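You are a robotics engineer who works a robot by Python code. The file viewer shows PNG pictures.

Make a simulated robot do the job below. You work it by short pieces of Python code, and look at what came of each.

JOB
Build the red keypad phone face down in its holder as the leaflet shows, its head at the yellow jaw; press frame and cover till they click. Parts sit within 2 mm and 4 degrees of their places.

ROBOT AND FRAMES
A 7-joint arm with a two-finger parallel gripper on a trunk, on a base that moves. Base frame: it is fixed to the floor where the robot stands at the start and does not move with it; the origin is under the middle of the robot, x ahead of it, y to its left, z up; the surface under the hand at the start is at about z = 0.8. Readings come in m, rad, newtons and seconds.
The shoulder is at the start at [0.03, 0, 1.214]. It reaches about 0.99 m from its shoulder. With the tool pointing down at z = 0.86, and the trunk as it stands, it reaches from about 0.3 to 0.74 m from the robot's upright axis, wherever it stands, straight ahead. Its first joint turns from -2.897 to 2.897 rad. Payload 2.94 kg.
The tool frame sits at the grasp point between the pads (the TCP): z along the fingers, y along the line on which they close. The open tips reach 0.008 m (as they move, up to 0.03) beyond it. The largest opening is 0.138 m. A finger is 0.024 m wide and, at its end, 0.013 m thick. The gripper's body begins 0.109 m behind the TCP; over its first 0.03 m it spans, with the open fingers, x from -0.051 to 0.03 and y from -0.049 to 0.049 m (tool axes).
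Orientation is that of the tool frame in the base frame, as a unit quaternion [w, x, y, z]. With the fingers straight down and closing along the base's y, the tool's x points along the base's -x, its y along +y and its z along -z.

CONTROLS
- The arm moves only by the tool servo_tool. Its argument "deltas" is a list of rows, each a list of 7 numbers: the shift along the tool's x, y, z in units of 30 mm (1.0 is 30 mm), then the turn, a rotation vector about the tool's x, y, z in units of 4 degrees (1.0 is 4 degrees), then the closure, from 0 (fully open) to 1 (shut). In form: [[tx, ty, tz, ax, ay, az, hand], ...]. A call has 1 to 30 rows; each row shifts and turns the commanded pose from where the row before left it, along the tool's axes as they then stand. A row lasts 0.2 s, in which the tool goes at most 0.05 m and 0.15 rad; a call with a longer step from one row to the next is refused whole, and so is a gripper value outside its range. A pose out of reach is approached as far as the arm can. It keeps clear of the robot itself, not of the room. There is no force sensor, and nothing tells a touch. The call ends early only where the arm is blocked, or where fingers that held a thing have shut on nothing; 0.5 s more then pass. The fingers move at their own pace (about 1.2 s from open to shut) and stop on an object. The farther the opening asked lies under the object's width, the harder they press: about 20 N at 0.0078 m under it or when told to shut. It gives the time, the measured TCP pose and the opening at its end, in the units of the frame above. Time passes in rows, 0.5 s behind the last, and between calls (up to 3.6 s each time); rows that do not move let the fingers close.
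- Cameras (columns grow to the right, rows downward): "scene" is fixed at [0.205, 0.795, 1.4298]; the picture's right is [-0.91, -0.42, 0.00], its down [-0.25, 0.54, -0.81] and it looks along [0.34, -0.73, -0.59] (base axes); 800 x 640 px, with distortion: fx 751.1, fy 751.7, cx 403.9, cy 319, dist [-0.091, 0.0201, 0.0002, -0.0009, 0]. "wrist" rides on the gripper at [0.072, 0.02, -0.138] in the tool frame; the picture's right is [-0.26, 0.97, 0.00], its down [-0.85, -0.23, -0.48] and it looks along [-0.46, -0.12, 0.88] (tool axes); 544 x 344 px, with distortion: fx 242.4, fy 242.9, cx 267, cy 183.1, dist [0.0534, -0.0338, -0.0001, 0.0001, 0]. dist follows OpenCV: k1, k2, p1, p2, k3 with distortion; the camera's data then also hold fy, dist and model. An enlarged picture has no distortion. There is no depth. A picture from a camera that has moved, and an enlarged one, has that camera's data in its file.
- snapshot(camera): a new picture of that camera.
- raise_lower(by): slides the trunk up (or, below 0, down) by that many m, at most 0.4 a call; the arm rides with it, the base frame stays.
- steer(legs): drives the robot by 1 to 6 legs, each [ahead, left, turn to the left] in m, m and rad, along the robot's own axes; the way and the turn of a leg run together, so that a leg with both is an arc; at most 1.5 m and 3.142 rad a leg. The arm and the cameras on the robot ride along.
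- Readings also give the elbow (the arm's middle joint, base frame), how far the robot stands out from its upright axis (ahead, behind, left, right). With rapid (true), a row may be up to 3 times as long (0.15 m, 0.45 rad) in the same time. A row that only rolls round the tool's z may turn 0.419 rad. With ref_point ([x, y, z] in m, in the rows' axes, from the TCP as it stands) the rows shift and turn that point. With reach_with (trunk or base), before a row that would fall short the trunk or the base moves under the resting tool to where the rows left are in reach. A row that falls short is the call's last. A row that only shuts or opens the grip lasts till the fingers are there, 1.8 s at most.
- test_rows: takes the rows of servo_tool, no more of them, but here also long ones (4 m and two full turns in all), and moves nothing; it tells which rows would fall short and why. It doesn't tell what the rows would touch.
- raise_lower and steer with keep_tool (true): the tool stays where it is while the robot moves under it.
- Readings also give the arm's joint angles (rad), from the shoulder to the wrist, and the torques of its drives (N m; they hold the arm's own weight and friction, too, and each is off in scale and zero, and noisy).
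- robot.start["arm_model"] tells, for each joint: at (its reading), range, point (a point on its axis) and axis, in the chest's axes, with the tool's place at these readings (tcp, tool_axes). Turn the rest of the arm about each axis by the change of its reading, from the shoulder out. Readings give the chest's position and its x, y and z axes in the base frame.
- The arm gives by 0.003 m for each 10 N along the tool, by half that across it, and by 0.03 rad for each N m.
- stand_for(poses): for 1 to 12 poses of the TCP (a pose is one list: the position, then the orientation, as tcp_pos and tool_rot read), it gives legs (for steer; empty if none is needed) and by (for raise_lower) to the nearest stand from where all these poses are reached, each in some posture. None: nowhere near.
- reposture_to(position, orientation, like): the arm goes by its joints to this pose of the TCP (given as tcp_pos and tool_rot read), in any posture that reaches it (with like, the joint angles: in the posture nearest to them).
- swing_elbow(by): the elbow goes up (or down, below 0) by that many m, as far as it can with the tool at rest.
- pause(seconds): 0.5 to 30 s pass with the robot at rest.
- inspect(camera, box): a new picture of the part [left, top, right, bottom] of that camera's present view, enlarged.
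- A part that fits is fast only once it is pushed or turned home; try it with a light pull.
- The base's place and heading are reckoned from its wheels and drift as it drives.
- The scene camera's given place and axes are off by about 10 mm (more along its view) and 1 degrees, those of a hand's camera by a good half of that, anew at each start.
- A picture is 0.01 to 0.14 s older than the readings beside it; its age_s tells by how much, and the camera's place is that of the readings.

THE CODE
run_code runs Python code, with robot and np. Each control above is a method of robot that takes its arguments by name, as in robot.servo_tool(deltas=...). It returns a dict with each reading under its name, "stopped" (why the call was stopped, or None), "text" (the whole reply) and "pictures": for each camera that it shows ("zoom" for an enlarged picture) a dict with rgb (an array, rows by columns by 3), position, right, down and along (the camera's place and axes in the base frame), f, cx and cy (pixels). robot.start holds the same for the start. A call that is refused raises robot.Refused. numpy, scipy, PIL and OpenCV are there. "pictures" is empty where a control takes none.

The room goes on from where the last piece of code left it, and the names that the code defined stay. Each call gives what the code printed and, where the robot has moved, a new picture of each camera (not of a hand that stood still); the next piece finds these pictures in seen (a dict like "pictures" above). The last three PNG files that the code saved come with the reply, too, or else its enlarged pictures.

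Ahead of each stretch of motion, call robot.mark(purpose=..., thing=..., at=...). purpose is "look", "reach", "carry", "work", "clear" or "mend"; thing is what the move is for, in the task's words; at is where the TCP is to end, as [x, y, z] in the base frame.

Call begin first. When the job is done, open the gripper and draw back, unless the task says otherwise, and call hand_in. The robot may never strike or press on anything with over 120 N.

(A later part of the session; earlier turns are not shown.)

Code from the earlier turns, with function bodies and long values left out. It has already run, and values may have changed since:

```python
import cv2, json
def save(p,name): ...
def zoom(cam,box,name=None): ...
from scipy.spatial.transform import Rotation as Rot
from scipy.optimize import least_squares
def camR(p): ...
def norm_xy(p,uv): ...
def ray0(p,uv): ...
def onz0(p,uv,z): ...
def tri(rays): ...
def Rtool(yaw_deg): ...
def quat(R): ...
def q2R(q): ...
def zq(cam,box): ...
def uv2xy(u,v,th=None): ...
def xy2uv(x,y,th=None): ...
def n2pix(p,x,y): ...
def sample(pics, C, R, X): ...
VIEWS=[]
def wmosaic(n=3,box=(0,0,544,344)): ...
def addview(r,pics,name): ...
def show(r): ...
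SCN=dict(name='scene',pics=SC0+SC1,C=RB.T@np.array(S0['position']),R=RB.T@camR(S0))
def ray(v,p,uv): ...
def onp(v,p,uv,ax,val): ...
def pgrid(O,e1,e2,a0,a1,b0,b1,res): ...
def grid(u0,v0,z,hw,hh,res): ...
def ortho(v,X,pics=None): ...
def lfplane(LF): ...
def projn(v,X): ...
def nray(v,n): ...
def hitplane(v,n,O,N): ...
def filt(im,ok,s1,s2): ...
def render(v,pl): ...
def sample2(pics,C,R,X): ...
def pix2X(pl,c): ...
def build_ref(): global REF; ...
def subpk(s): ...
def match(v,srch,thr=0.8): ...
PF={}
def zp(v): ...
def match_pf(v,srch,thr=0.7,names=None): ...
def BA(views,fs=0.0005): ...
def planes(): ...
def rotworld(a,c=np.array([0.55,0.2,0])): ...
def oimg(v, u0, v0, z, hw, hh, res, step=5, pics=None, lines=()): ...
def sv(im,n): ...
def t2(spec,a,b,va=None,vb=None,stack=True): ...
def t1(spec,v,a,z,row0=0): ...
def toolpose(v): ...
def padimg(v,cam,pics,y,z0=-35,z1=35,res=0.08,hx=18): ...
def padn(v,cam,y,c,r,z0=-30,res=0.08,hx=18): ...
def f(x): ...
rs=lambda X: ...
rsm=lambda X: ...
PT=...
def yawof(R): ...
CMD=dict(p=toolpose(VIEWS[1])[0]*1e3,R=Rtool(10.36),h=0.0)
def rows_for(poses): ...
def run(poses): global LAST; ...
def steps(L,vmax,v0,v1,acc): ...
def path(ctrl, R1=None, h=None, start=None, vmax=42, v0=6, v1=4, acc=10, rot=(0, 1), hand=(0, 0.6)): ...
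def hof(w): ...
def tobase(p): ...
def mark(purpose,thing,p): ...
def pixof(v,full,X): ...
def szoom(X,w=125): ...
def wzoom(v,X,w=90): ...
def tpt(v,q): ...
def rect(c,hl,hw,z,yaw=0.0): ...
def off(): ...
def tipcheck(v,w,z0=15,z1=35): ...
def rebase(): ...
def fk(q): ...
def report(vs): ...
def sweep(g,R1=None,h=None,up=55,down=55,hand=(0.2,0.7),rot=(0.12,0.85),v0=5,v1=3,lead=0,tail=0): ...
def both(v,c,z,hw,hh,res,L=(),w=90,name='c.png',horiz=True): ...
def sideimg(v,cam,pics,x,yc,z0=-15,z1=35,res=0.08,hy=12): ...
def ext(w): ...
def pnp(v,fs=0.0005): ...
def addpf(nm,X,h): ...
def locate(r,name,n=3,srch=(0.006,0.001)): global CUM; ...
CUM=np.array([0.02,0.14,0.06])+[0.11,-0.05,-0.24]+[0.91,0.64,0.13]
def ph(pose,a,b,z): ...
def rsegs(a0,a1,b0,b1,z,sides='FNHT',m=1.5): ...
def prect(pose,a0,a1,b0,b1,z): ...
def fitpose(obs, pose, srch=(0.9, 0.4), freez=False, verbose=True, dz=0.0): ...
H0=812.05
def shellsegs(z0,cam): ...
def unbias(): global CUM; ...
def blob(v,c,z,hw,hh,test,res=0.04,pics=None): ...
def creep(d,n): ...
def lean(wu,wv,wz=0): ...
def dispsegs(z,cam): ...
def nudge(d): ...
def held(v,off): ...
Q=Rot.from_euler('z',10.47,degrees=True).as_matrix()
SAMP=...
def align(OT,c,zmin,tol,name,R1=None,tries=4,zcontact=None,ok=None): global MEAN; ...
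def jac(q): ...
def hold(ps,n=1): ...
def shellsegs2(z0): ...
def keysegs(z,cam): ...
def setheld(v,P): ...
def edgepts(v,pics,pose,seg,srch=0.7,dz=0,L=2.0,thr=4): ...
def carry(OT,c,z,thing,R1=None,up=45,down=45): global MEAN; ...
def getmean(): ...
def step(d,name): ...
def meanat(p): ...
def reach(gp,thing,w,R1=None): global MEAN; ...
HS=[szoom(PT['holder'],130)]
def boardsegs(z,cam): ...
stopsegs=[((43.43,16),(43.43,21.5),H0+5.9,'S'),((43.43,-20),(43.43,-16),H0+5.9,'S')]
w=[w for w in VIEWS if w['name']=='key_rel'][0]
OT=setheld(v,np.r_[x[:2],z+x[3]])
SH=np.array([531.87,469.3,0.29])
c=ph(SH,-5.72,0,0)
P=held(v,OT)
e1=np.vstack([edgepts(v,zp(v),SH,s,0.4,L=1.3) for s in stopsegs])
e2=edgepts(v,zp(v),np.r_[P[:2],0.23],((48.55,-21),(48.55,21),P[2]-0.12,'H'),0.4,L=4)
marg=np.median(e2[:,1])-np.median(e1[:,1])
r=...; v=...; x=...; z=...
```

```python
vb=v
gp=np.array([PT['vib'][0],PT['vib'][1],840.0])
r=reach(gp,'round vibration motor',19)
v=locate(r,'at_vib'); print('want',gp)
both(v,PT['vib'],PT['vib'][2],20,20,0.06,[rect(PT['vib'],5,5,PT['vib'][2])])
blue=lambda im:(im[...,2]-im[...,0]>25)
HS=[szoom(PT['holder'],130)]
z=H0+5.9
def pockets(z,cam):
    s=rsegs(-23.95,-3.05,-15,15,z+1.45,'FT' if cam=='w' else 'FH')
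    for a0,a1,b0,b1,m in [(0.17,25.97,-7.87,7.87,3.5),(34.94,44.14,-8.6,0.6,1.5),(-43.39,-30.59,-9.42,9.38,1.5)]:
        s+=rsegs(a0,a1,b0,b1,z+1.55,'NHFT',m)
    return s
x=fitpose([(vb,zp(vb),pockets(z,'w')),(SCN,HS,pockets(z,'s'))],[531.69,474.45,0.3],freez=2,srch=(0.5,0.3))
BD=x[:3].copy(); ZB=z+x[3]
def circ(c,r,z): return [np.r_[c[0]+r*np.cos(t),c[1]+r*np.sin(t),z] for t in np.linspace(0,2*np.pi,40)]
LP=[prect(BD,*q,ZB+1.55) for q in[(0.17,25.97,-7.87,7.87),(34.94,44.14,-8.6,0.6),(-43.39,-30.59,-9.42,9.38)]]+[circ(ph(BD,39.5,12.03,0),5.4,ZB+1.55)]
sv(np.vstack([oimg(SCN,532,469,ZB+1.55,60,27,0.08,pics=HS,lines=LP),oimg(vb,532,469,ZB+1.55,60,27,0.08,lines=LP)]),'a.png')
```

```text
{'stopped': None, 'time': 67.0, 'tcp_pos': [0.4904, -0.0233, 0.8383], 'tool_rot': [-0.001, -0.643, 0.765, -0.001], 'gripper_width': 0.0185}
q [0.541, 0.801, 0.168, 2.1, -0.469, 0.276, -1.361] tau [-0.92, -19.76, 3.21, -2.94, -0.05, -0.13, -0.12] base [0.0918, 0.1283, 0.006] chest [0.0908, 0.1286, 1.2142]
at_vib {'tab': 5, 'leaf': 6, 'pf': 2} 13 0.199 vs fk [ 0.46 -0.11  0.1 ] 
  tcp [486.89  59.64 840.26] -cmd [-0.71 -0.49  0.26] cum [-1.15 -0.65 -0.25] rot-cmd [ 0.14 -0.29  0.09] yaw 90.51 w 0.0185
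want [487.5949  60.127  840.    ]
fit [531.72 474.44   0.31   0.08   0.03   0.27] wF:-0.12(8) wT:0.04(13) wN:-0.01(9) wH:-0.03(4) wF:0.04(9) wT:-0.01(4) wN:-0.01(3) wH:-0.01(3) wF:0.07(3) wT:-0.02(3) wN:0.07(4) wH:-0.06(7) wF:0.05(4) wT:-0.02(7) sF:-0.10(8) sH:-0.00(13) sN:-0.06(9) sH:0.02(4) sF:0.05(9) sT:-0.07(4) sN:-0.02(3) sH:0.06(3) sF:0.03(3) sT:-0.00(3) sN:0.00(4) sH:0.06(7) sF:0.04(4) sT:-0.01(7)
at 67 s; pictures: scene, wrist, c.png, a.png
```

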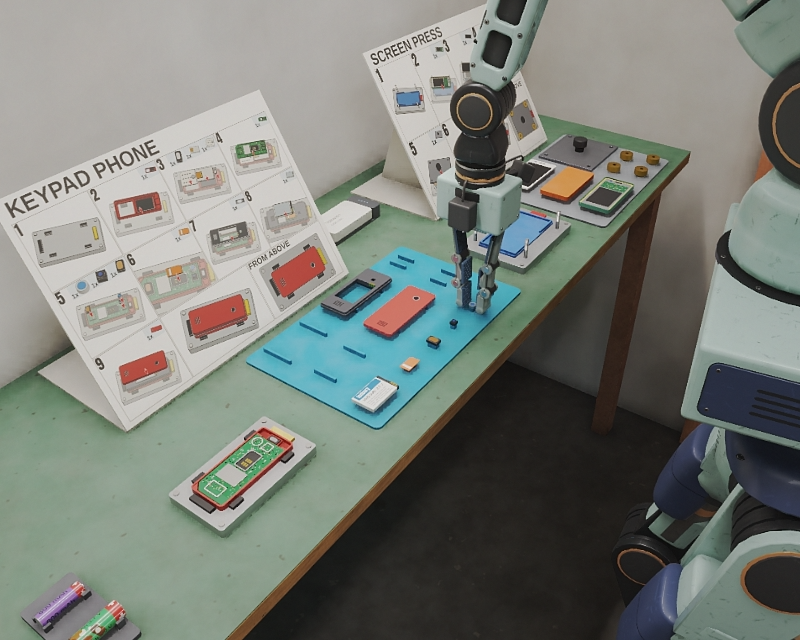

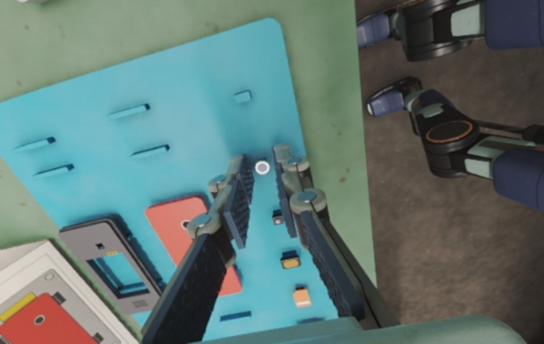

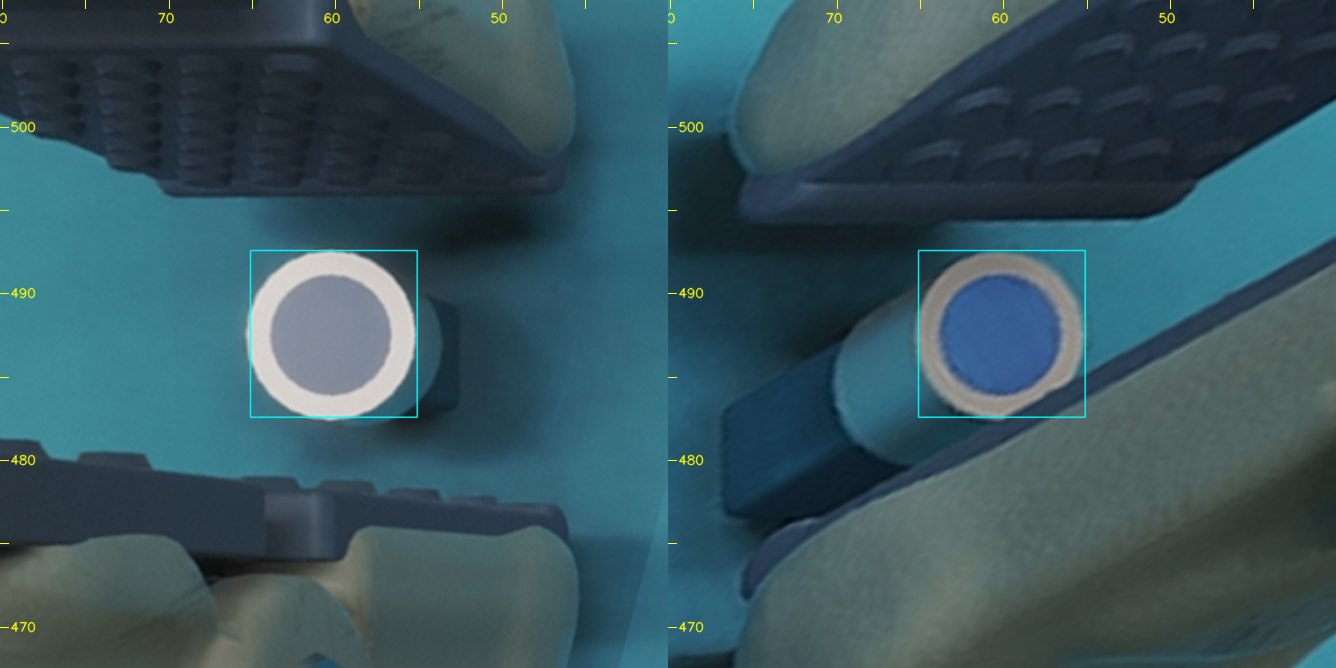

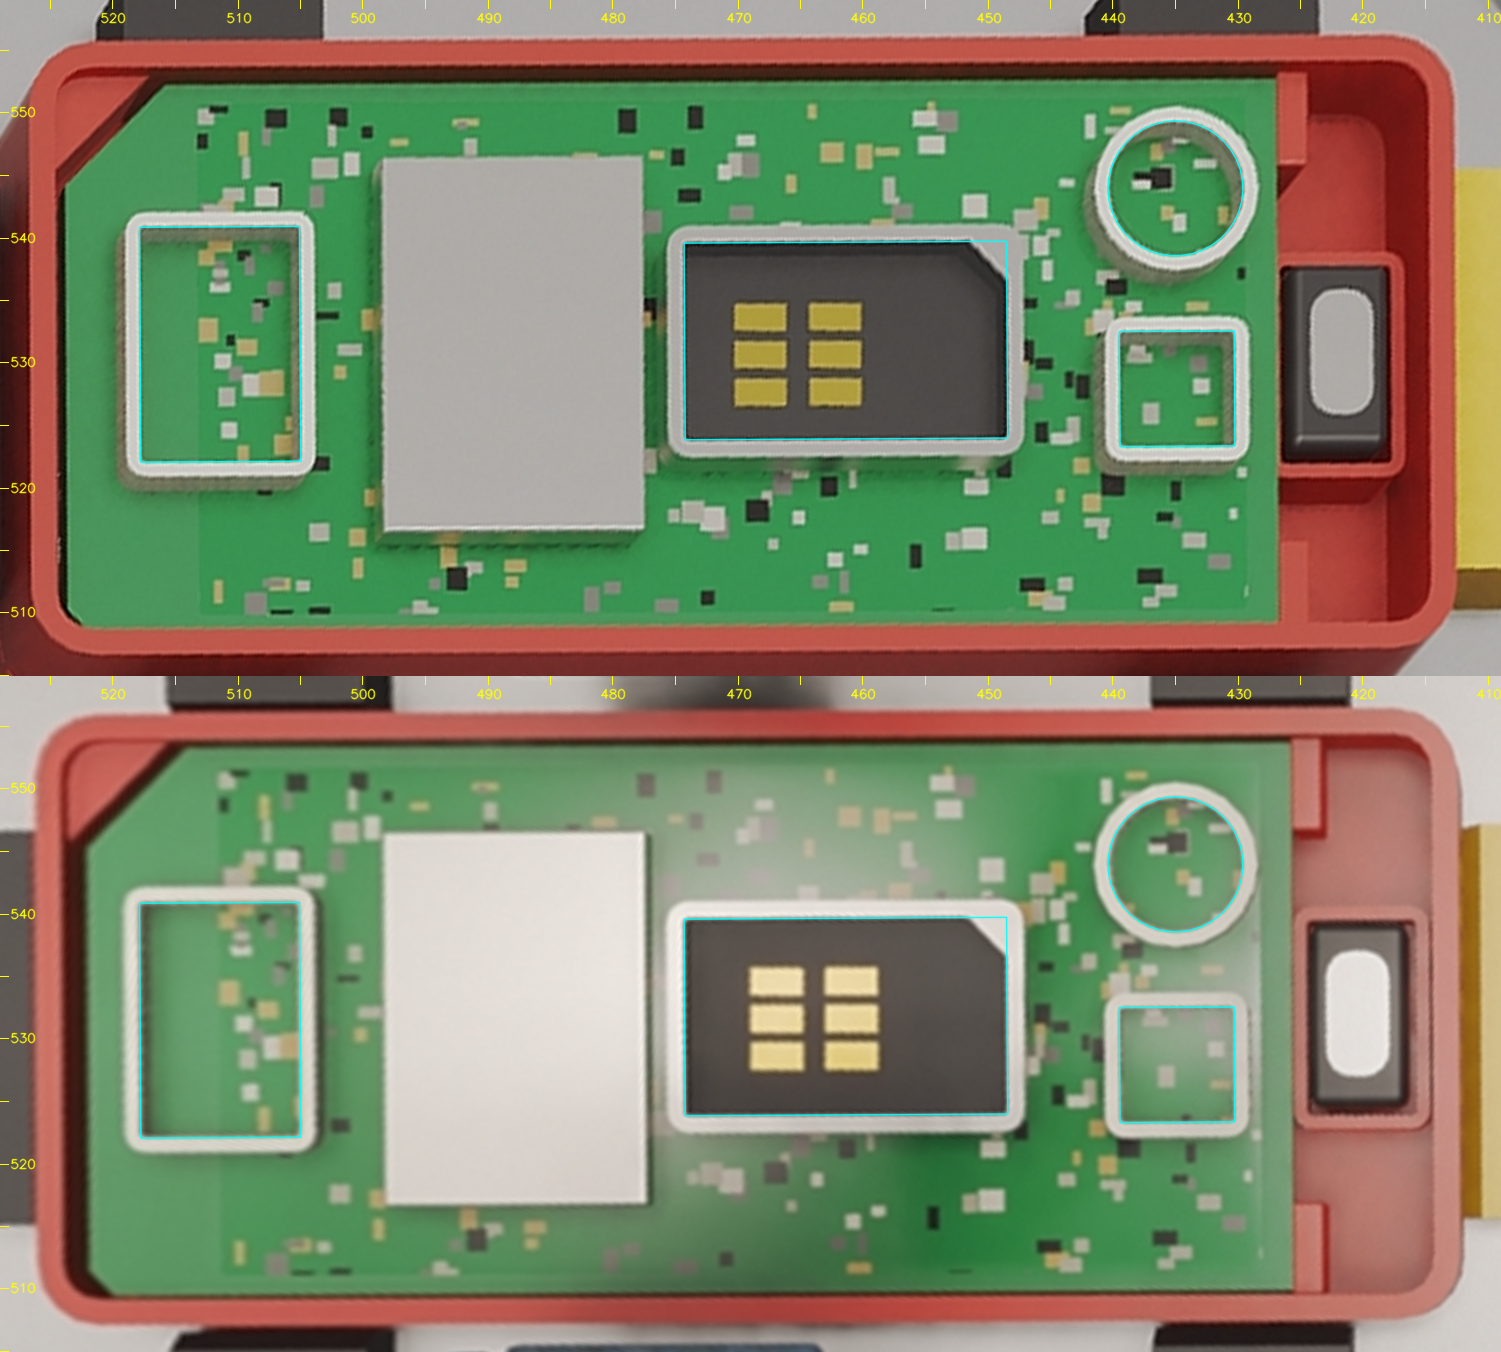

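```python
def circfit(v,c,z,r,pics=None,srch=0.6,ang=(0,360)):
    c=np.array(c[:2],float)
    for s in (srch,0.3):
        t=np.radians(np.arange(ang[0],ang[1],6)); rr=np.arange(r-s-0.3,r+s+0.3,0.03)
        X=np.dstack([c[0]+np.outer(rr,np.cos(t)),c[1]+np.outer(rr,np.sin(t)),np.full((len(rr),len(t)),z)])*1e-3
        im=cv2.GaussianBlur(sample2(pics or zp(v),v['C'],v['R'],X)[0],(1,0),sigmaX=0.01,sigmaY=2.5); g=np.linalg.norm(np.gradient(im,axis=0),axis=2); g[:10]=0;g[-10:]=0
        R=rr[g.argmax(0)]; P=c+np.c_[R*np.cos(t),R*np.sin(t)]
        x=least_squares(lambda x:np.linalg.norm(P-x[:2],axis=1)-x[2],np.r_[c,r],loss='cauchy',f_scale=0.08).x; c,r=x[:2],x[2]
    return x
def raised(v,x0,x1,z):
    # the part kept its v; its apparent shift gives its rise
    C=v['C']*1e3; P=np.r_[x1[:2],z]; k=(x0[1]-C[1])/(P[1]-C[1]); return C+(P-C)*k
z=PT['vib'][2]; x0=circfit(v,PT['vib'],z,3.6); print(x0,circfit(v,PT['vib'],z,5.0),circfit(SCN,PT['vib'],z,3.6,pics=v['s']))
PF.pop('vib'); v0=v
r=run([(CMD['p'],CMD['R'],hof(14)),(CMD['p'],CMD['R'],hof(6.0)),(CMD['p'],CMD['R'],hof(6.0))])
v=locate(r,'grip_vib')
both(v,PT['vib'],z,20,20,0.06,[rect(PT['vib'],5,5,z)])
x1=circfit(v,[v['p'][0],x0[1]],z,3.6); P=raised(v,x0,x1,z); print(x1,P)
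OT=setheld(v,P); print(OT)
sv(sideimg(v,SCN,v['s'],-12,0,5,35,0.06,30),'b.png')
```

```text
[487.5117  60.3034   3.6164] [487.5051  60.2926   5.0677] [487.5257  60.2248   3.6568]
{'stopped': None, 'time': 68.2, 'tcp_pos': [0.4905, -0.0234, 0.8385], 'tool_rot': [-0.001, -0.643, 0.765, -0.001], 'gripper_width': 0.0103}
q [0.541, 0.799, 0.168, 2.1, -0.469, 0.276, -1.361] tau [-0.65, -19.04, 3.3, -2.91, -0.1, 0.0, -0.16] base [0.0918, 0.1283, 0.006] chest [0.0908, 0.1286, 1.2142]
grip_vib {'tab': 5, 'leaf': 6, 'pf': 3} 14 0.235 vs fk [-0.67  0.2  -0.54] 
  tcp [486.92  59.58 840.51] -cmd [ 0.04 -0.06  0.25] cum [-1.12 -0.71 -0.  ] rot-cmd [ 0.13 -0.31  0.1 ] yaw 90.52 w 0.0103
[487.066   60.3785   3.5696] [487.044   60.3034 815.4104]
[-0.6704  0.0058 25.0998]
at 68 s; pictures: scene, wrist, c.png, b.png
```

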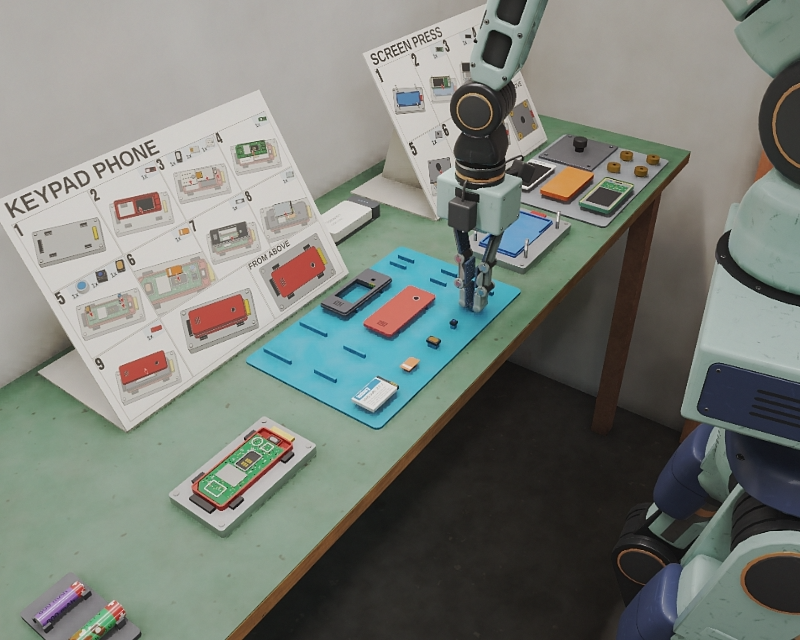

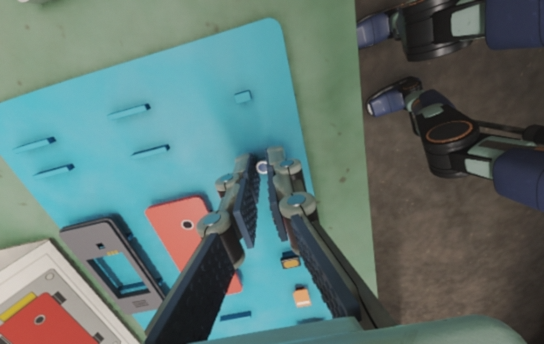

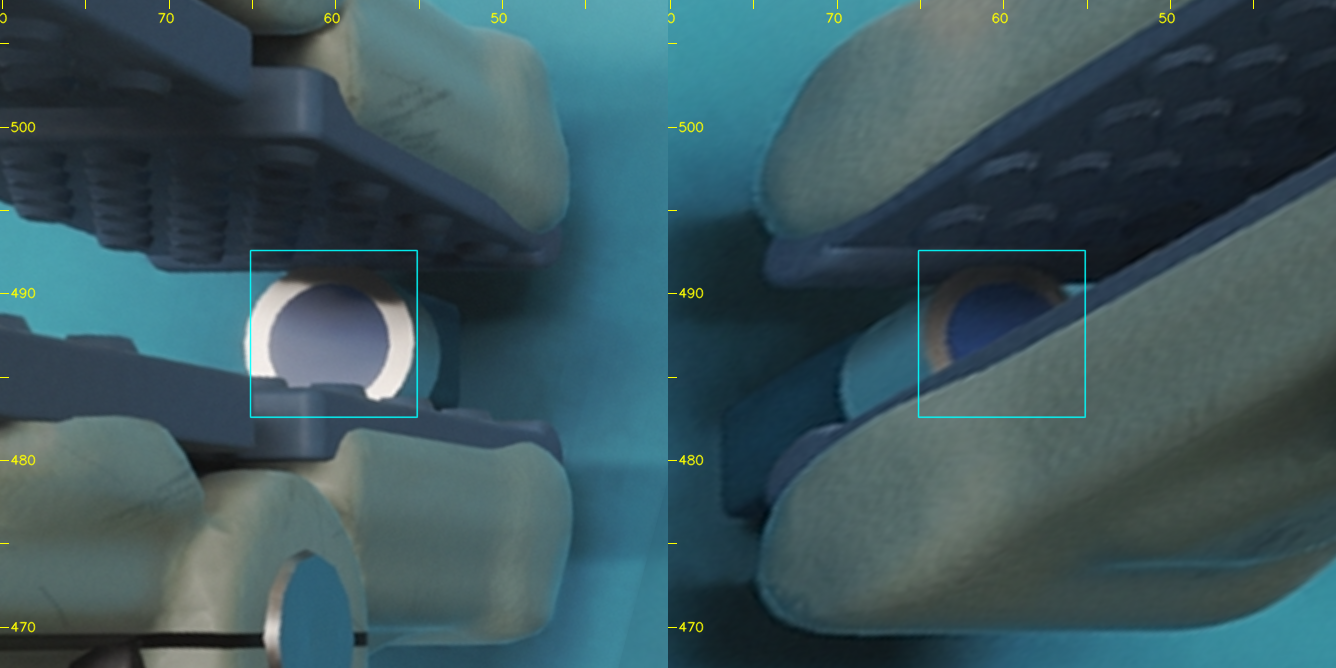

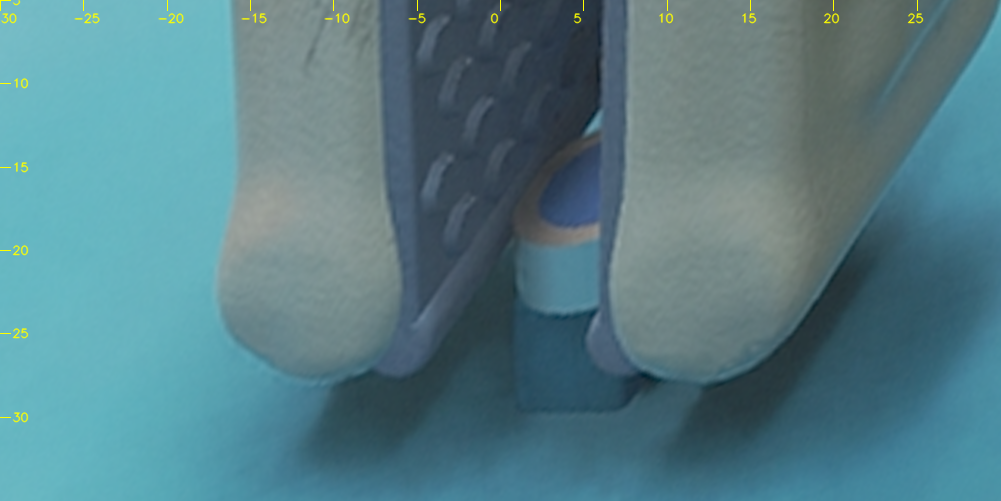

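```python
OT=setheld(v,[487.02,60.23,815.58])
c=ph(BD,39.5,12.0,0)
r=carry(OT,c,850.0,'round vibration motor')
v=locate(r,'vib_over'); SAMP.append(CUM.copy())
def vibcheck(v):
    P=held(v,OT); z=P[2]
    both(v,c,z,20,20,0.06,[circ(c,5.4,z),circ(c,6.55,ZB+1.55)])
    x=circfit(v,P,z,3.6,ang=(-115,115)); print('held',(P[:2]-c[:2]).round(2),'seen',(x[:2]-c[:2]).round(2),x[2].round(2))
vibcheck(v)
```

```text
{'stopped': None, 'time': 71.9, 'tcp_pos': [0.614, 0.3353, 0.8513], 'tool_rot': [0.002, -0.643, 0.766, 0.001], 'gripper_width': 0.0103}
q [-0.23, 0.967, 0.225, 1.607, -0.325, 0.6, -0.764] tau [-0.6, -24.25, 3.92, -4.46, -0.02, -0.15, -0.19] base [0.0918, 0.1283, 0.006] chest [0.0908, 0.1285, 1.2142]
vib_over {'tab': 20, 'leaf': 8, 'pf': 0} 27 0.234 vs fk [ 0.27 -0.94  0.16] 
  tcp [542.95 434.93 849.56] -cmd [-0.89  0.66 -0.44] cum [-1.82  0.14 -1.22] rot-cmd [ 0.59 -0.33  0.1 ] yaw 90.52 w 0.0103
held [-0.87  0.78] seen [-0.95  0.78] 3.61
at 72 s; pictures: scene, wrist, c.png
```

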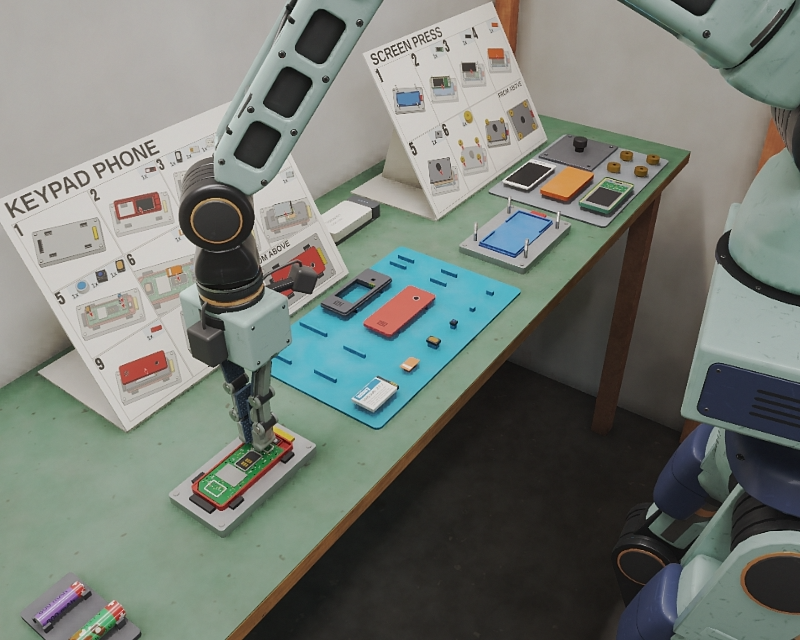

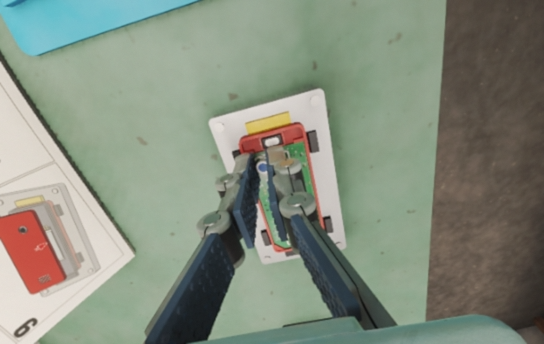

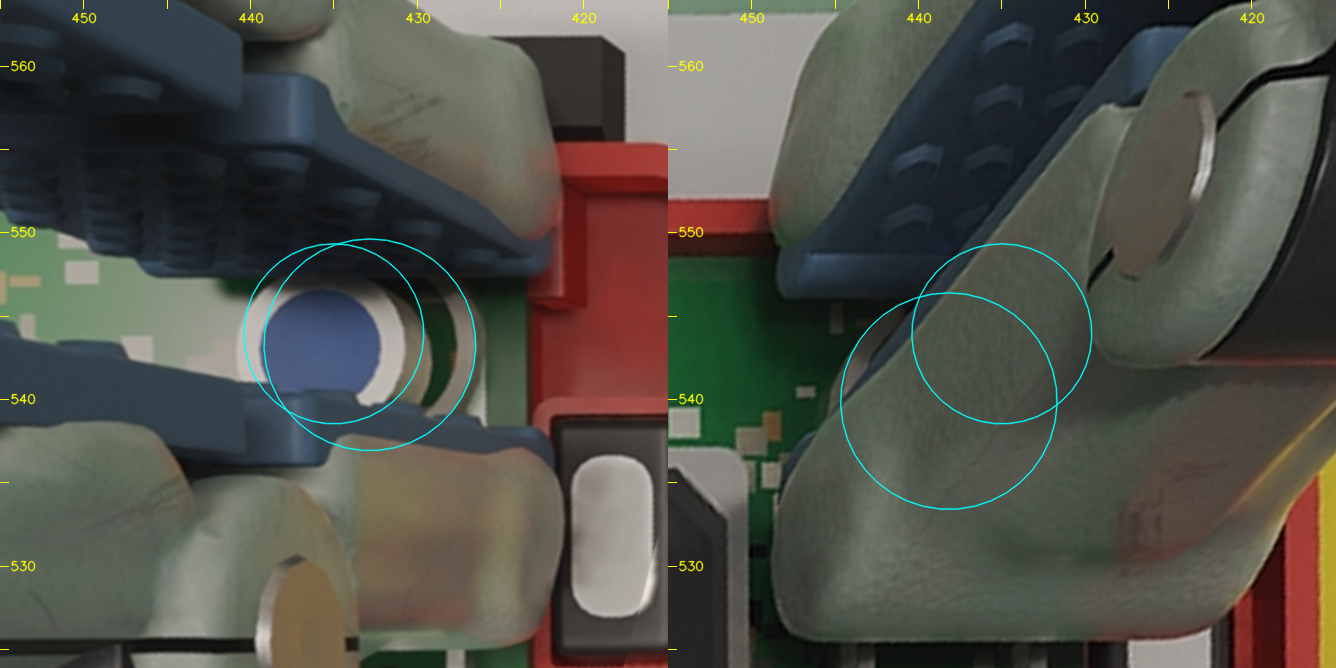

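```python
OT=OT+[0,0.07,0]
v=step([0.75,-0.6,0.0],'vib_a'); vibcheck(v)
```

```text
{'stopped': None, 'time': 72.8, 'tcp_pos': [0.6139, 0.3343, 0.8489], 'tool_rot': [0.002, -0.643, 0.766, 0.001], 'gripper_width': 0.0103}
q [-0.227, 0.969, 0.225, 1.604, -0.325, 0.602, -0.766] tau [-0.7, -23.91, 4.07, -4.47, -0.05, -0.02, -0.22] base [0.0918, 0.1283, 0.006] chest [0.0908, 0.1286, 1.2142]
vib_a {'tab': 20, 'leaf': 9, 'pf': 0} 28 0.231 vs fk [0.25 0.21 0.74] 
  tcp [544.5  433.85 849.89] -cmd [ 0.79 -0.49  0.33] cum [-1.03 -0.35 -0.89] rot-cmd [ 0.61 -0.35  0.1 ] yaw 90.51 w 0.0103
held [ 0.61 -0.29] z 849.89
held [ 0.61 -0.29] seen [ 0.63 -0.29] 3.62
at 73 s; pictures: scene, wrist, c.png
```

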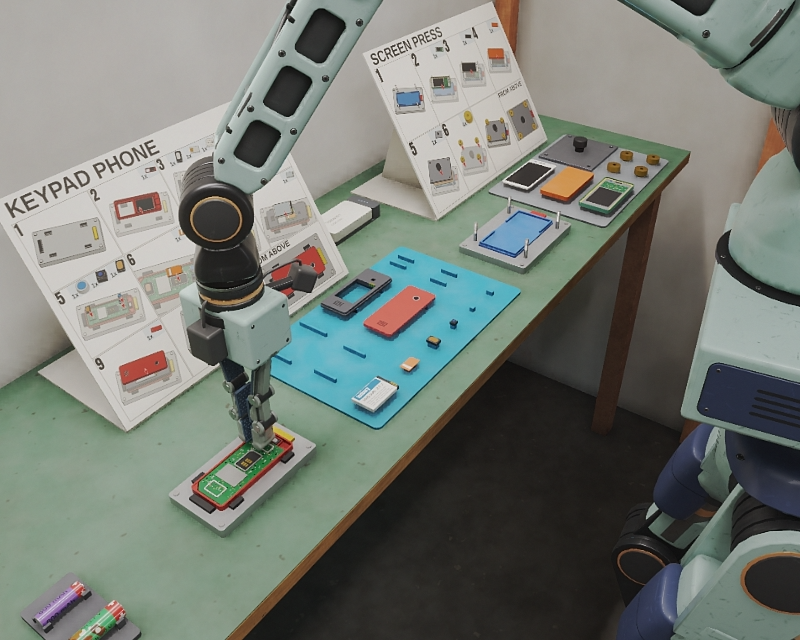

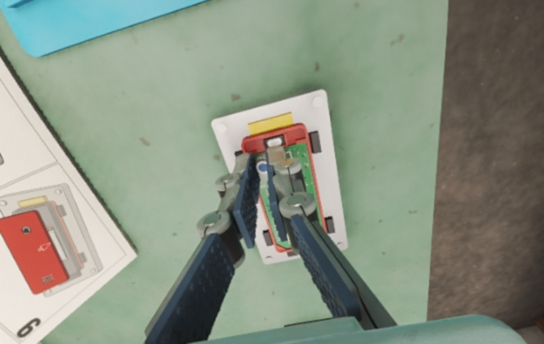

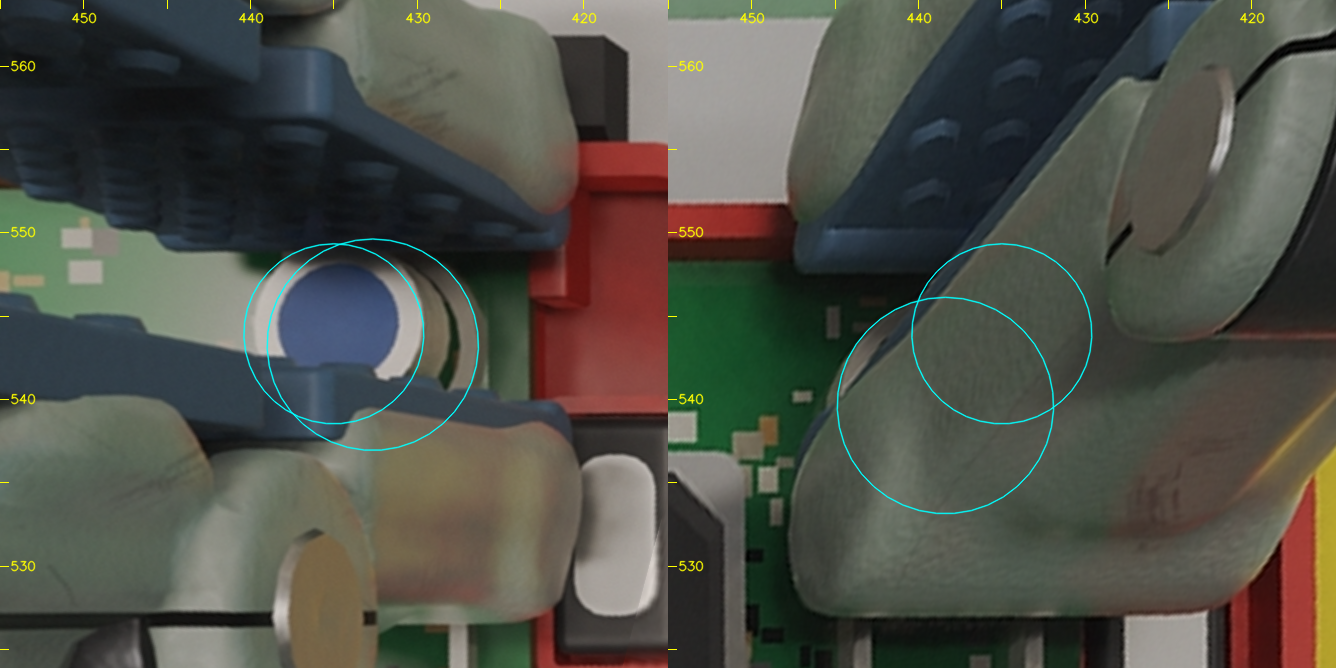

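```python
def settle(tol,zlo,zhi,name,tries=3,rad=False):
    v=VIEWS[-1]
    for i in range(tries+1):
        e=held(v,OT)[:2]-c[:2]
        good=(np.linalg.norm(e)<=tol) if rad else np.all(np.abs(e)<=tol)
        if good and v['p'][2]>zlo-0.55: return v,True
        if i==tries: return v,False
        reg=(CUM-getmean()); d=np.r_[-e,0]+reg*[1,1,0]; ze=v['p'][2]-reg[2]
        need=np.sqrt(max(0.75**2-d@d,0))
        d[2]=-need if ze-need>=zlo else (need if ze+need<=zhi+0.4 else -need)
        if ze+d[2]<zlo: d[2]=zlo-ze
        print('order',d.round(2)); v=step(d,name+str(i))
v,okk=settle(0.28,849.2,850.2,'vib_s',tries=3,rad=True); print(okk); vibcheck(v)
```

```text
order [-0.47  0.26 -0.53]
{'stopped': None, 'time': 73.7, 'tcp_pos': [0.6153, 0.3338, 0.8486], 'tool_rot': [0.002, -0.643, 0.766, 0.001], 'gripper_width': 0.0103}
q [-0.227, 0.97, 0.225, 1.604, -0.325, 0.6, -0.766] tau [-0.65, -24.03, 4.19, -4.74, -0.06, -0.01, -0.23] base [0.0918, 0.1283, 0.006] chest [0.0908, 0.1286, 1.2142]
vib_s0 {'tab': 20, 'leaf': 9, 'pf': 0} 28 0.316 vs fk [-0.02 -0.21 -0.51] 
  tcp [544.52 433.88 848.85] -cmd [ 0.49 -0.22 -0.51] cum [-0.54 -0.57 -1.4 ] rot-cmd [ 0.62 -0.36  0.11] yaw 90.52 w 0.0103
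held [ 0.63 -0.25] z 848.85
order [-0.22  0.09  0.71]
{'stopped': None, 'time': 74.6, 'tcp_pos': [0.6145, 0.3347, 0.8499], 'tool_rot': [0.002, -0.643, 0.766, 0.001], 'gripper_width': 0.0103}
q [-0.227, 0.969, 0.225, 1.604, -0.325, 0.602, -0.766] tau [-0.7, -23.59, 4.12, -4.73, -0.05, -0.07, -0.25] base [0.0918, 0.1283, 0.006] chest [0.0908, 0.1286, 1.2142]
vib_s1 {'tab': 20, 'leaf': 9, 'pf': 0} 28 0.222 vs fk [-0.01  0.22  0.56] 
  tcp [544.46 433.86 849.94] -cmd [ 0.17 -0.11  0.38] cum [-0.37 -0.68 -1.02] rot-cmd [ 0.61 -0.36  0.1 ] yaw 90.51 w 0.0103
held [ 0.58 -0.28] z 849.94
order [-0.2  0.1 -0.7]
{'stopped': None, 'time': 75.5, 'tcp_pos': [0.6152, 0.3365, 0.8496], 'tool_rot': [0.002, -0.643, 0.766, 0.001], 'gripper_width': 0.0103}
q [-0.229, 0.967, 0.225, 1.604, -0.325, 0.602, -0.764] tau [-0.49, -24.04, 4.08, -4.81, -0.1, -0.02, -0.22] base [0.0918, 0.1283, 0.006] chest [0.0908, 0.1286, 1.2142]
vib_s2 {'tab': 20, 'leaf': 9, 'pf': 0} 28 0.255 vs fk [-0.64 -0.35 -1.08] 
  tcp [543.91 434.71 849.93] -cmd [-0.35  0.74  0.68] cum [-0.73  0.07 -0.34] rot-cmd [ 0.6  -0.35  0.1 ] yaw 90.52 w 0.0103
held [0.01 0.56] z 849.93
False
held [0.01 0.56] seen [0.05 0.6 ] 3.62
at 76 s; pictures: scene, wrist, c.png
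```

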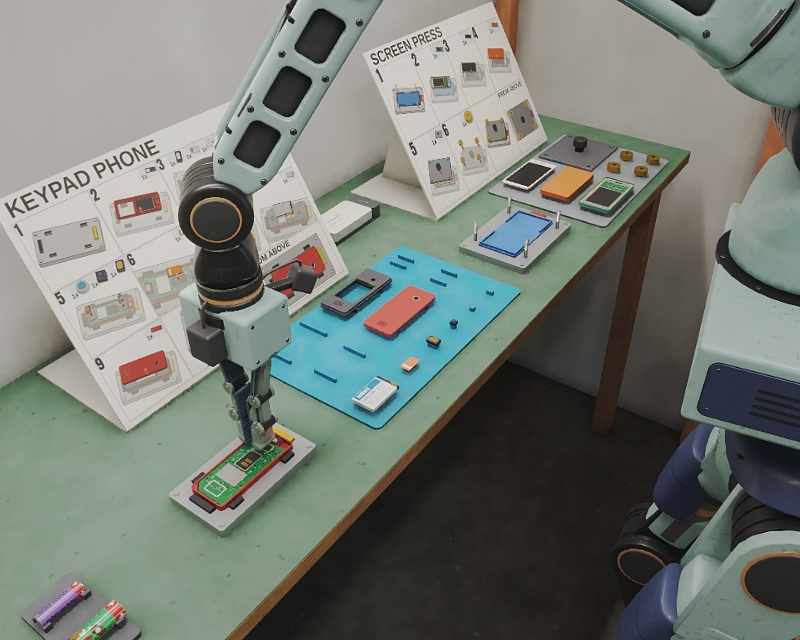

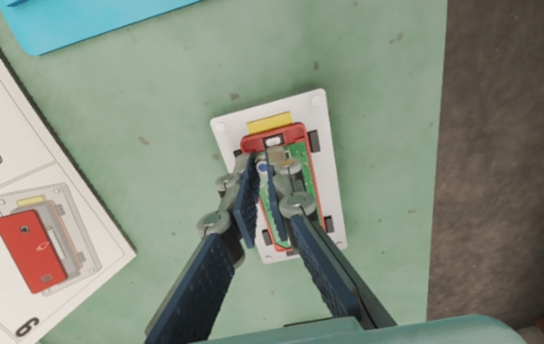

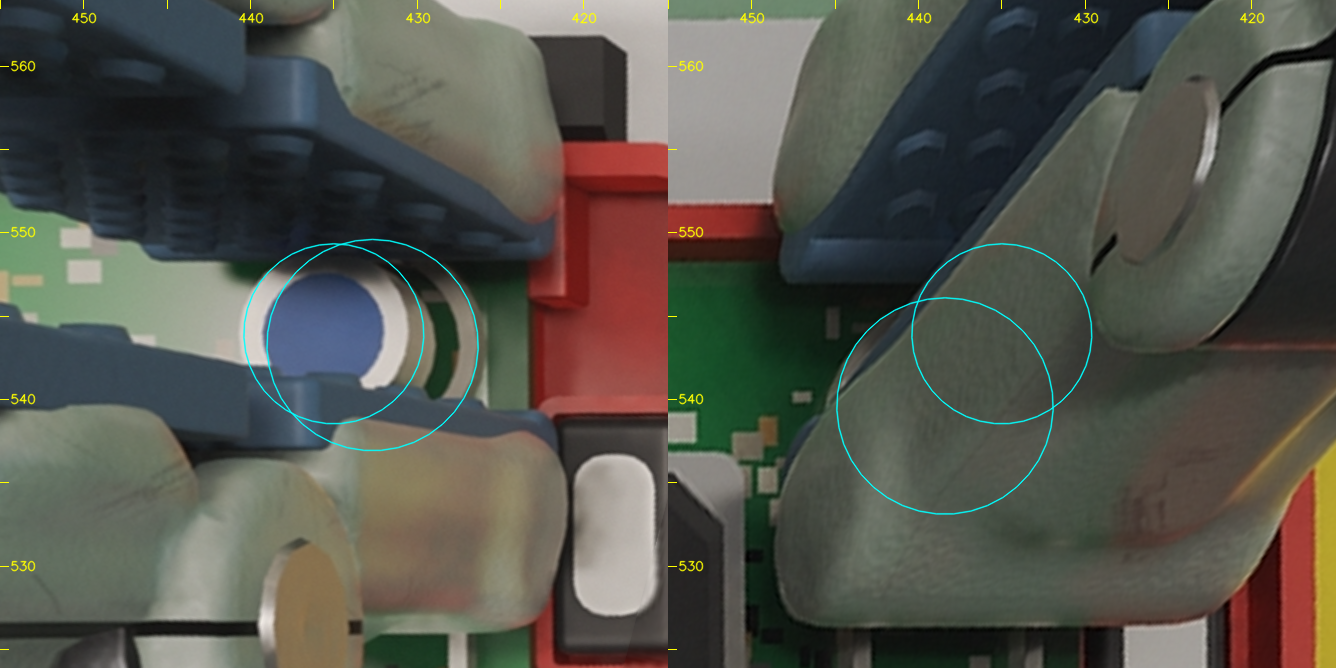

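```python
names=['shell_open','ear_low2','ear_open','disp_low7','disp_low8','disp_al3','disp_low10','disp_open','key_over','key_a','key_rel','board_over','board_a','board_rel','vib_over','vib_a','vib_s0','vib_s1','vib_s2']
VN={w['name']:w for w in VIEWS}
Pm=np.array([toolpose(VN[n])[0]*1e3 for n in names]); Rm=[toolpose(VN[n])[1] for n in names]
sel=[0,2,3,5,7,10,13,15,18]
best=[]
for L in np.arange(-320,40,2.0):
    X=Pm+np.array([R[:,2]*L for R in Rm])
    for th in np.arange(28,42,0.1):
        e1=np.array([np.cos(np.radians(th)),np.sin(np.radians(th))]); e2=np.array([-e1[1],e1[0]])
        s=abs(np.exp(2j*np.pi*X[sel,:2]@e1).mean())+abs(np.exp(2j*np.pi*X[sel,:2]@e2).mean()); best.append((round(s/2,2),L,round(th,1)))
best.sort(reverse=True); print(best[:8]); print([b for b in best if b[1]==0][:4])
shp=Q@np.array([90.7+30,128.4,0])-[-0.1,6.5,0]
for n,p,R in zip(names,Pm,Rm):
    d=p[:2]-shp[:2]; print('%-11s'%n,p.round(2),'r %.2f ang %.3f'%(np.linalg.norm(d),np.degrees(np.arctan2(d[1],d[0]))),np.degrees(Rot.from_matrix(R@Rtool(90).T).as_rotvec()).round(2),(np.degrees(VN[n]['r']['joint angles'])).round(1))
```

```text
[(np.float64(0.62), np.float64(38.0), np.float64(36.6)), (np.float64(0.62), np.float64(38.0), np.float64(36.5)), (np.float64(0.61), np.float64(36.0), np.float64(36.6)), (np.float64(0.61), np.float64(36.0), np.float64(36.5)), (np.float64(0.6), np.float64(34.0), np.float64(36.5)), (np.float64(0.6), np.float64(-320.0), np.float64(35.9)), (np.float64(0.59), np.float64(38.0), np.float64(36.7)), (np.float64(0.59), np.float64(38.0), np.float64(36.4))]
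[(np.float64(0.54), np.float64(0.0), np.float64(33.3)), (np.float64(0.54), np.float64(0.0), np.float64(28.0)), (np.float64(0.53), np.float64(0.0), np.float64(33.4)), (np.float64(0.53), np.float64(0.0), np.float64(33.2))]
shell_open  [531.97 469.72 843.83] r 546.02 ang 36.923 [ 0.27 -0.12  0.4 ] [-16.8  57.5  13.4  88.7 -19.4  36.2 -39.6]
ear_low2    [531.87 427.52 847.7 ] r 521.68 ang 33.222 [ 0.59 -0.35  0.4 ] [-12.3  54.5  13.6  95.2 -20.5  32.6 -41.8]
ear_open    [531.8  427.66 847.8 ] r 521.70 ang 33.239 [-0.21 -0.93  0.4 ] [-13.5  54.4  12.7  95.2 -21.   32.6 -40.8]
disp_low7   [531.5  453.85 849.89] r 536.25 ang 35.598 [-0.05 -1.26  0.21] [-16.7  55.3  12.   92.2 -19.4  34.  -39.7]
disp_low8   [531.57 453.81 851.01] r 536.30 ang 35.590 [-0.05 -1.28  0.21] [-16.6  55.2  12.   92.2 -19.4  34.1 -39.7]
disp_al3    [531.14 452.97 850.52] r 535.45 ang 35.544 [ 0.19 -0.43  0.2 ] [-15.7  55.5  12.8  91.8 -19.   34.8 -40.6]
disp_low10  [531.87 452.92 850.53] r 536.02 ang 35.494 [ 0.2  -0.43  0.2 ] [-15.7  55.6  12.8  91.6 -19.   34.9 -40.7]
disp_open   [531.92 452.87 850.54] r 536.03 ang 35.486 [ 0.19 -0.42  0.21] [-15.7  55.6  12.8  91.6 -19.   34.9 -40.7]
key_over    [530.91 499.7  850.32] r 563.72 ang 39.426 [ 0.49 -0.11  0.3 ] [-19.3  58.7  13.9  84.5 -18.7  39.1 -38.2]
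key_a       [532.2  499.45 850.42] r 564.56 ang 39.323 [ 0.46 -0.12  0.31] [-19.2  58.8  13.9  84.3 -18.7  39.2 -38.3]
key_rel     [532.32 499.47 851.04] r 564.67 ang 39.316 [ 0.48 -0.11  0.31] [-19.2  58.8  14.   84.3 -18.7  39.3 -38.3]
board_over  [531.25 473.82 850.96] r 547.93 ang 37.312 [ 0.48 -0.13  0.32] [-18.   56.6  12.2  88.7 -17.   36.6 -41. ]
board_a     [532.04 474.36 850.98] r 548.88 ang 37.306 [ 0.45 -0.12  0.33] [-17.9  56.7  12.3  88.4 -17.   36.8 -41. ]
board_rel   [532.03 474.39 851.04] r 548.89 ang 37.310 [ 0.44 -0.13  0.32] [-17.9  56.7  12.3  88.4 -17.   36.8 -41. ]
vib_over    [542.95 434.93 849.56] r 535.01 ang 33.236 [ 0.59 -0.34  0.52] [-13.2  55.4  12.9  92.1 -18.6  34.4 -43.8]
vib_a       [544.5  433.85 849.89] r 535.71 ang 33.048 [ 0.61 -0.36  0.52] [-13.   55.5  12.9  91.9 -18.6  34.5 -43.9]
vib_s0      [544.52 433.88 848.85] r 535.75 ang 33.051 [ 0.62 -0.36  0.53] [-13.   55.6  12.9  91.9 -18.6  34.4 -43.9]
vib_s1      [544.46 433.86 849.94] r 535.69 ang 33.052 [ 0.61 -0.36  0.52] [-13.   55.5  12.9  91.9 -18.6  34.5 -43.9]
vib_s2      [543.91 434.71 849.93] r 535.69 ang 33.160 [ 0.6  -0.35  0.52] [-13.1  55.4  12.9  91.9 -18.6  34.5 -43.8]
at 76 s; pictures: none, as the robot has not moved
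```

```python
ps=lean(-1.1,0); r=run(ps*6); v=locate(r,'vib_l'); vibcheck(v)
```

```text
{'stopped': None, 'time': 76.8, 'tcp_pos': [0.6152, 0.3364, 0.8492], 'tool_rot': [-0.008, -0.643, 0.766, -0.005], 'gripper_width': 0.0103}
q [-0.248, 0.976, 0.213, 1.585, -0.328, 0.63, -0.752] tau [-0.68, -24.1, 3.83, -4.62, -0.04, 0.01, -0.24] base [0.0918, 0.1283, 0.006] chest [0.0908, 0.1286, 1.2142]
vib_l {'tab': 20, 'leaf': 8, 'pf': 0} 27 0.294 vs fk [0.72 0.19 0.98] 
  tcp [543.83 434.57 849.51] -cmd [-0.08 -0.13 -0.42] cum [-0.8  -0.07 -0.76] rot-cmd [ 0.32 -0.13  0.1 ] yaw 90.52 w 0.0103
held [-0.16 -0.17] seen [-0.12 -0.15] 3.58
at 77 s; pictures: scene, wrist, c.png
```

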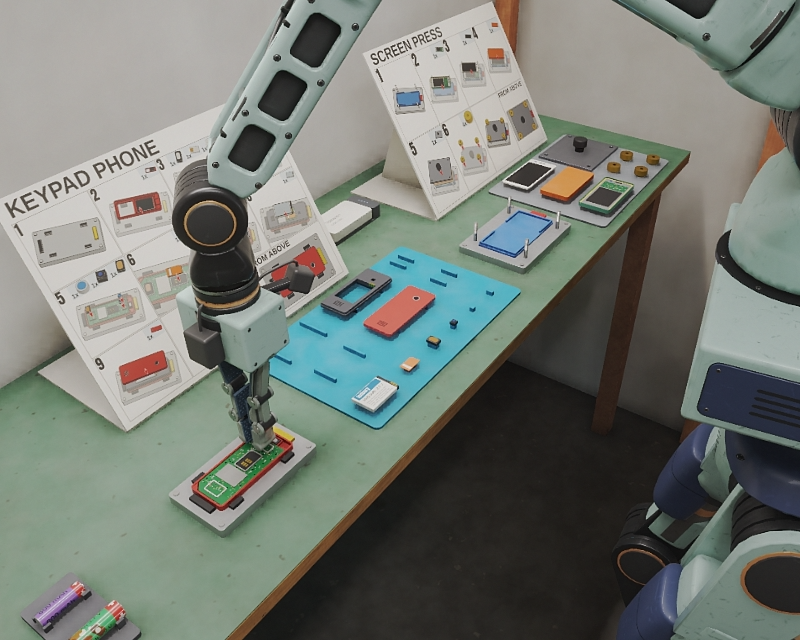

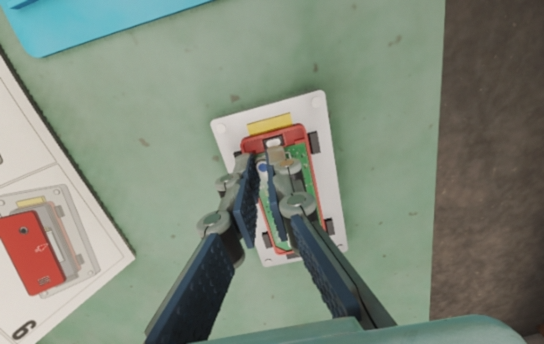

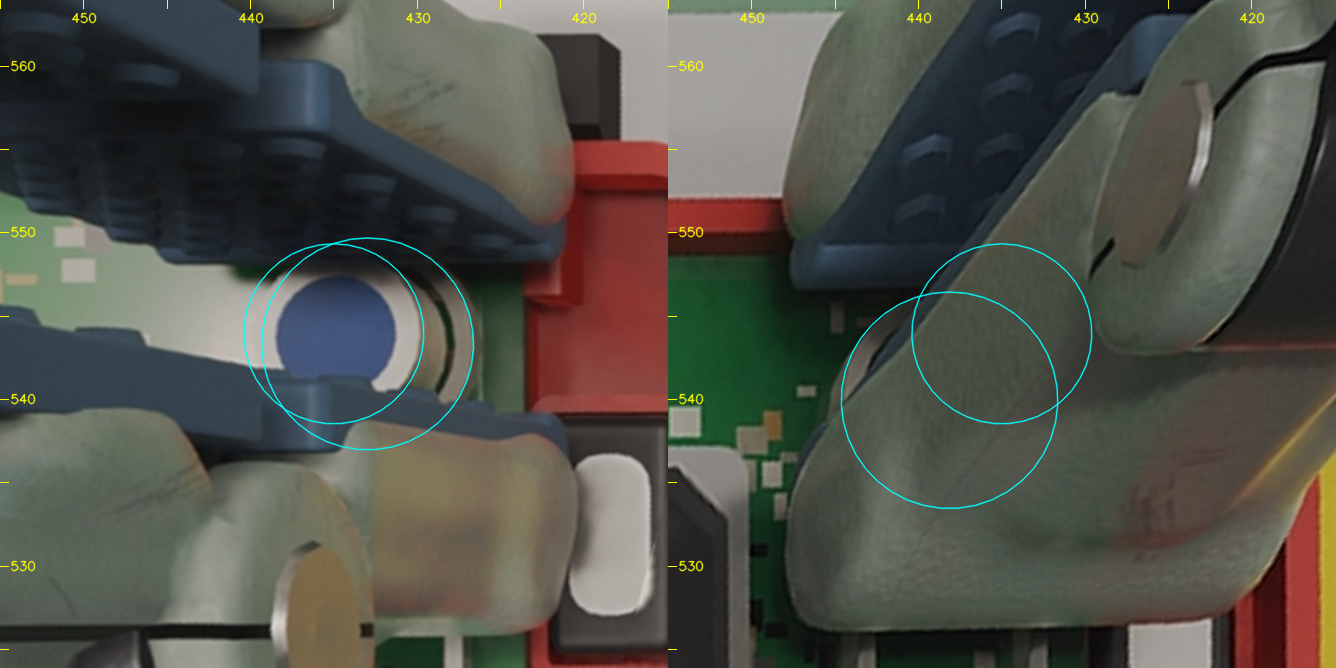

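```python
mark('clear','round vibration motor',CMD['p'])
r=run([(CMD['p'],CMD['R'],hof(17))]*2)
v=locate(r,'vib_rel'); vv=v
z=ZB+4.0
both(v,c,z,20,20,0.06,[circ(c,5.0,z),circ(c,6.55,ZB+1.55)])
x=circfit(v,c,z,3.6); print(x[:2]-c[:2],x[2])
```

```text
{'stopped': None, 'time': 77.6, 'tcp_pos': [0.6152, 0.3364, 0.8492], 'tool_rot': [-0.008, -0.643, 0.766, -0.005], 'gripper_width': 0.0172}
q [-0.248, 0.976, 0.213, 1.585, -0.328, 0.63, -0.752] tau [-0.66, -23.9, 3.61, -4.74, -0.06, 0.01, -0.19] base [0.0918, 0.1283, 0.006] chest [0.0908, 0.1286, 1.2142]
vib_rel {'tab': 18, 'leaf': 8, 'pf': 0} 25 0.26 vs fk [ 0.03 -0.   -0.03] 
  tcp [543.86 434.57 849.48] -cmd [ 0.03 -0.   -0.03] cum [-0.77 -0.07 -0.79] rot-cmd [ 0.32 -0.12  0.1 ] yaw 90.52 w 0.0172
[-0.4827 -0.0749] 3.615043240664358
at 78 s; pictures: scene, wrist, c.png
```

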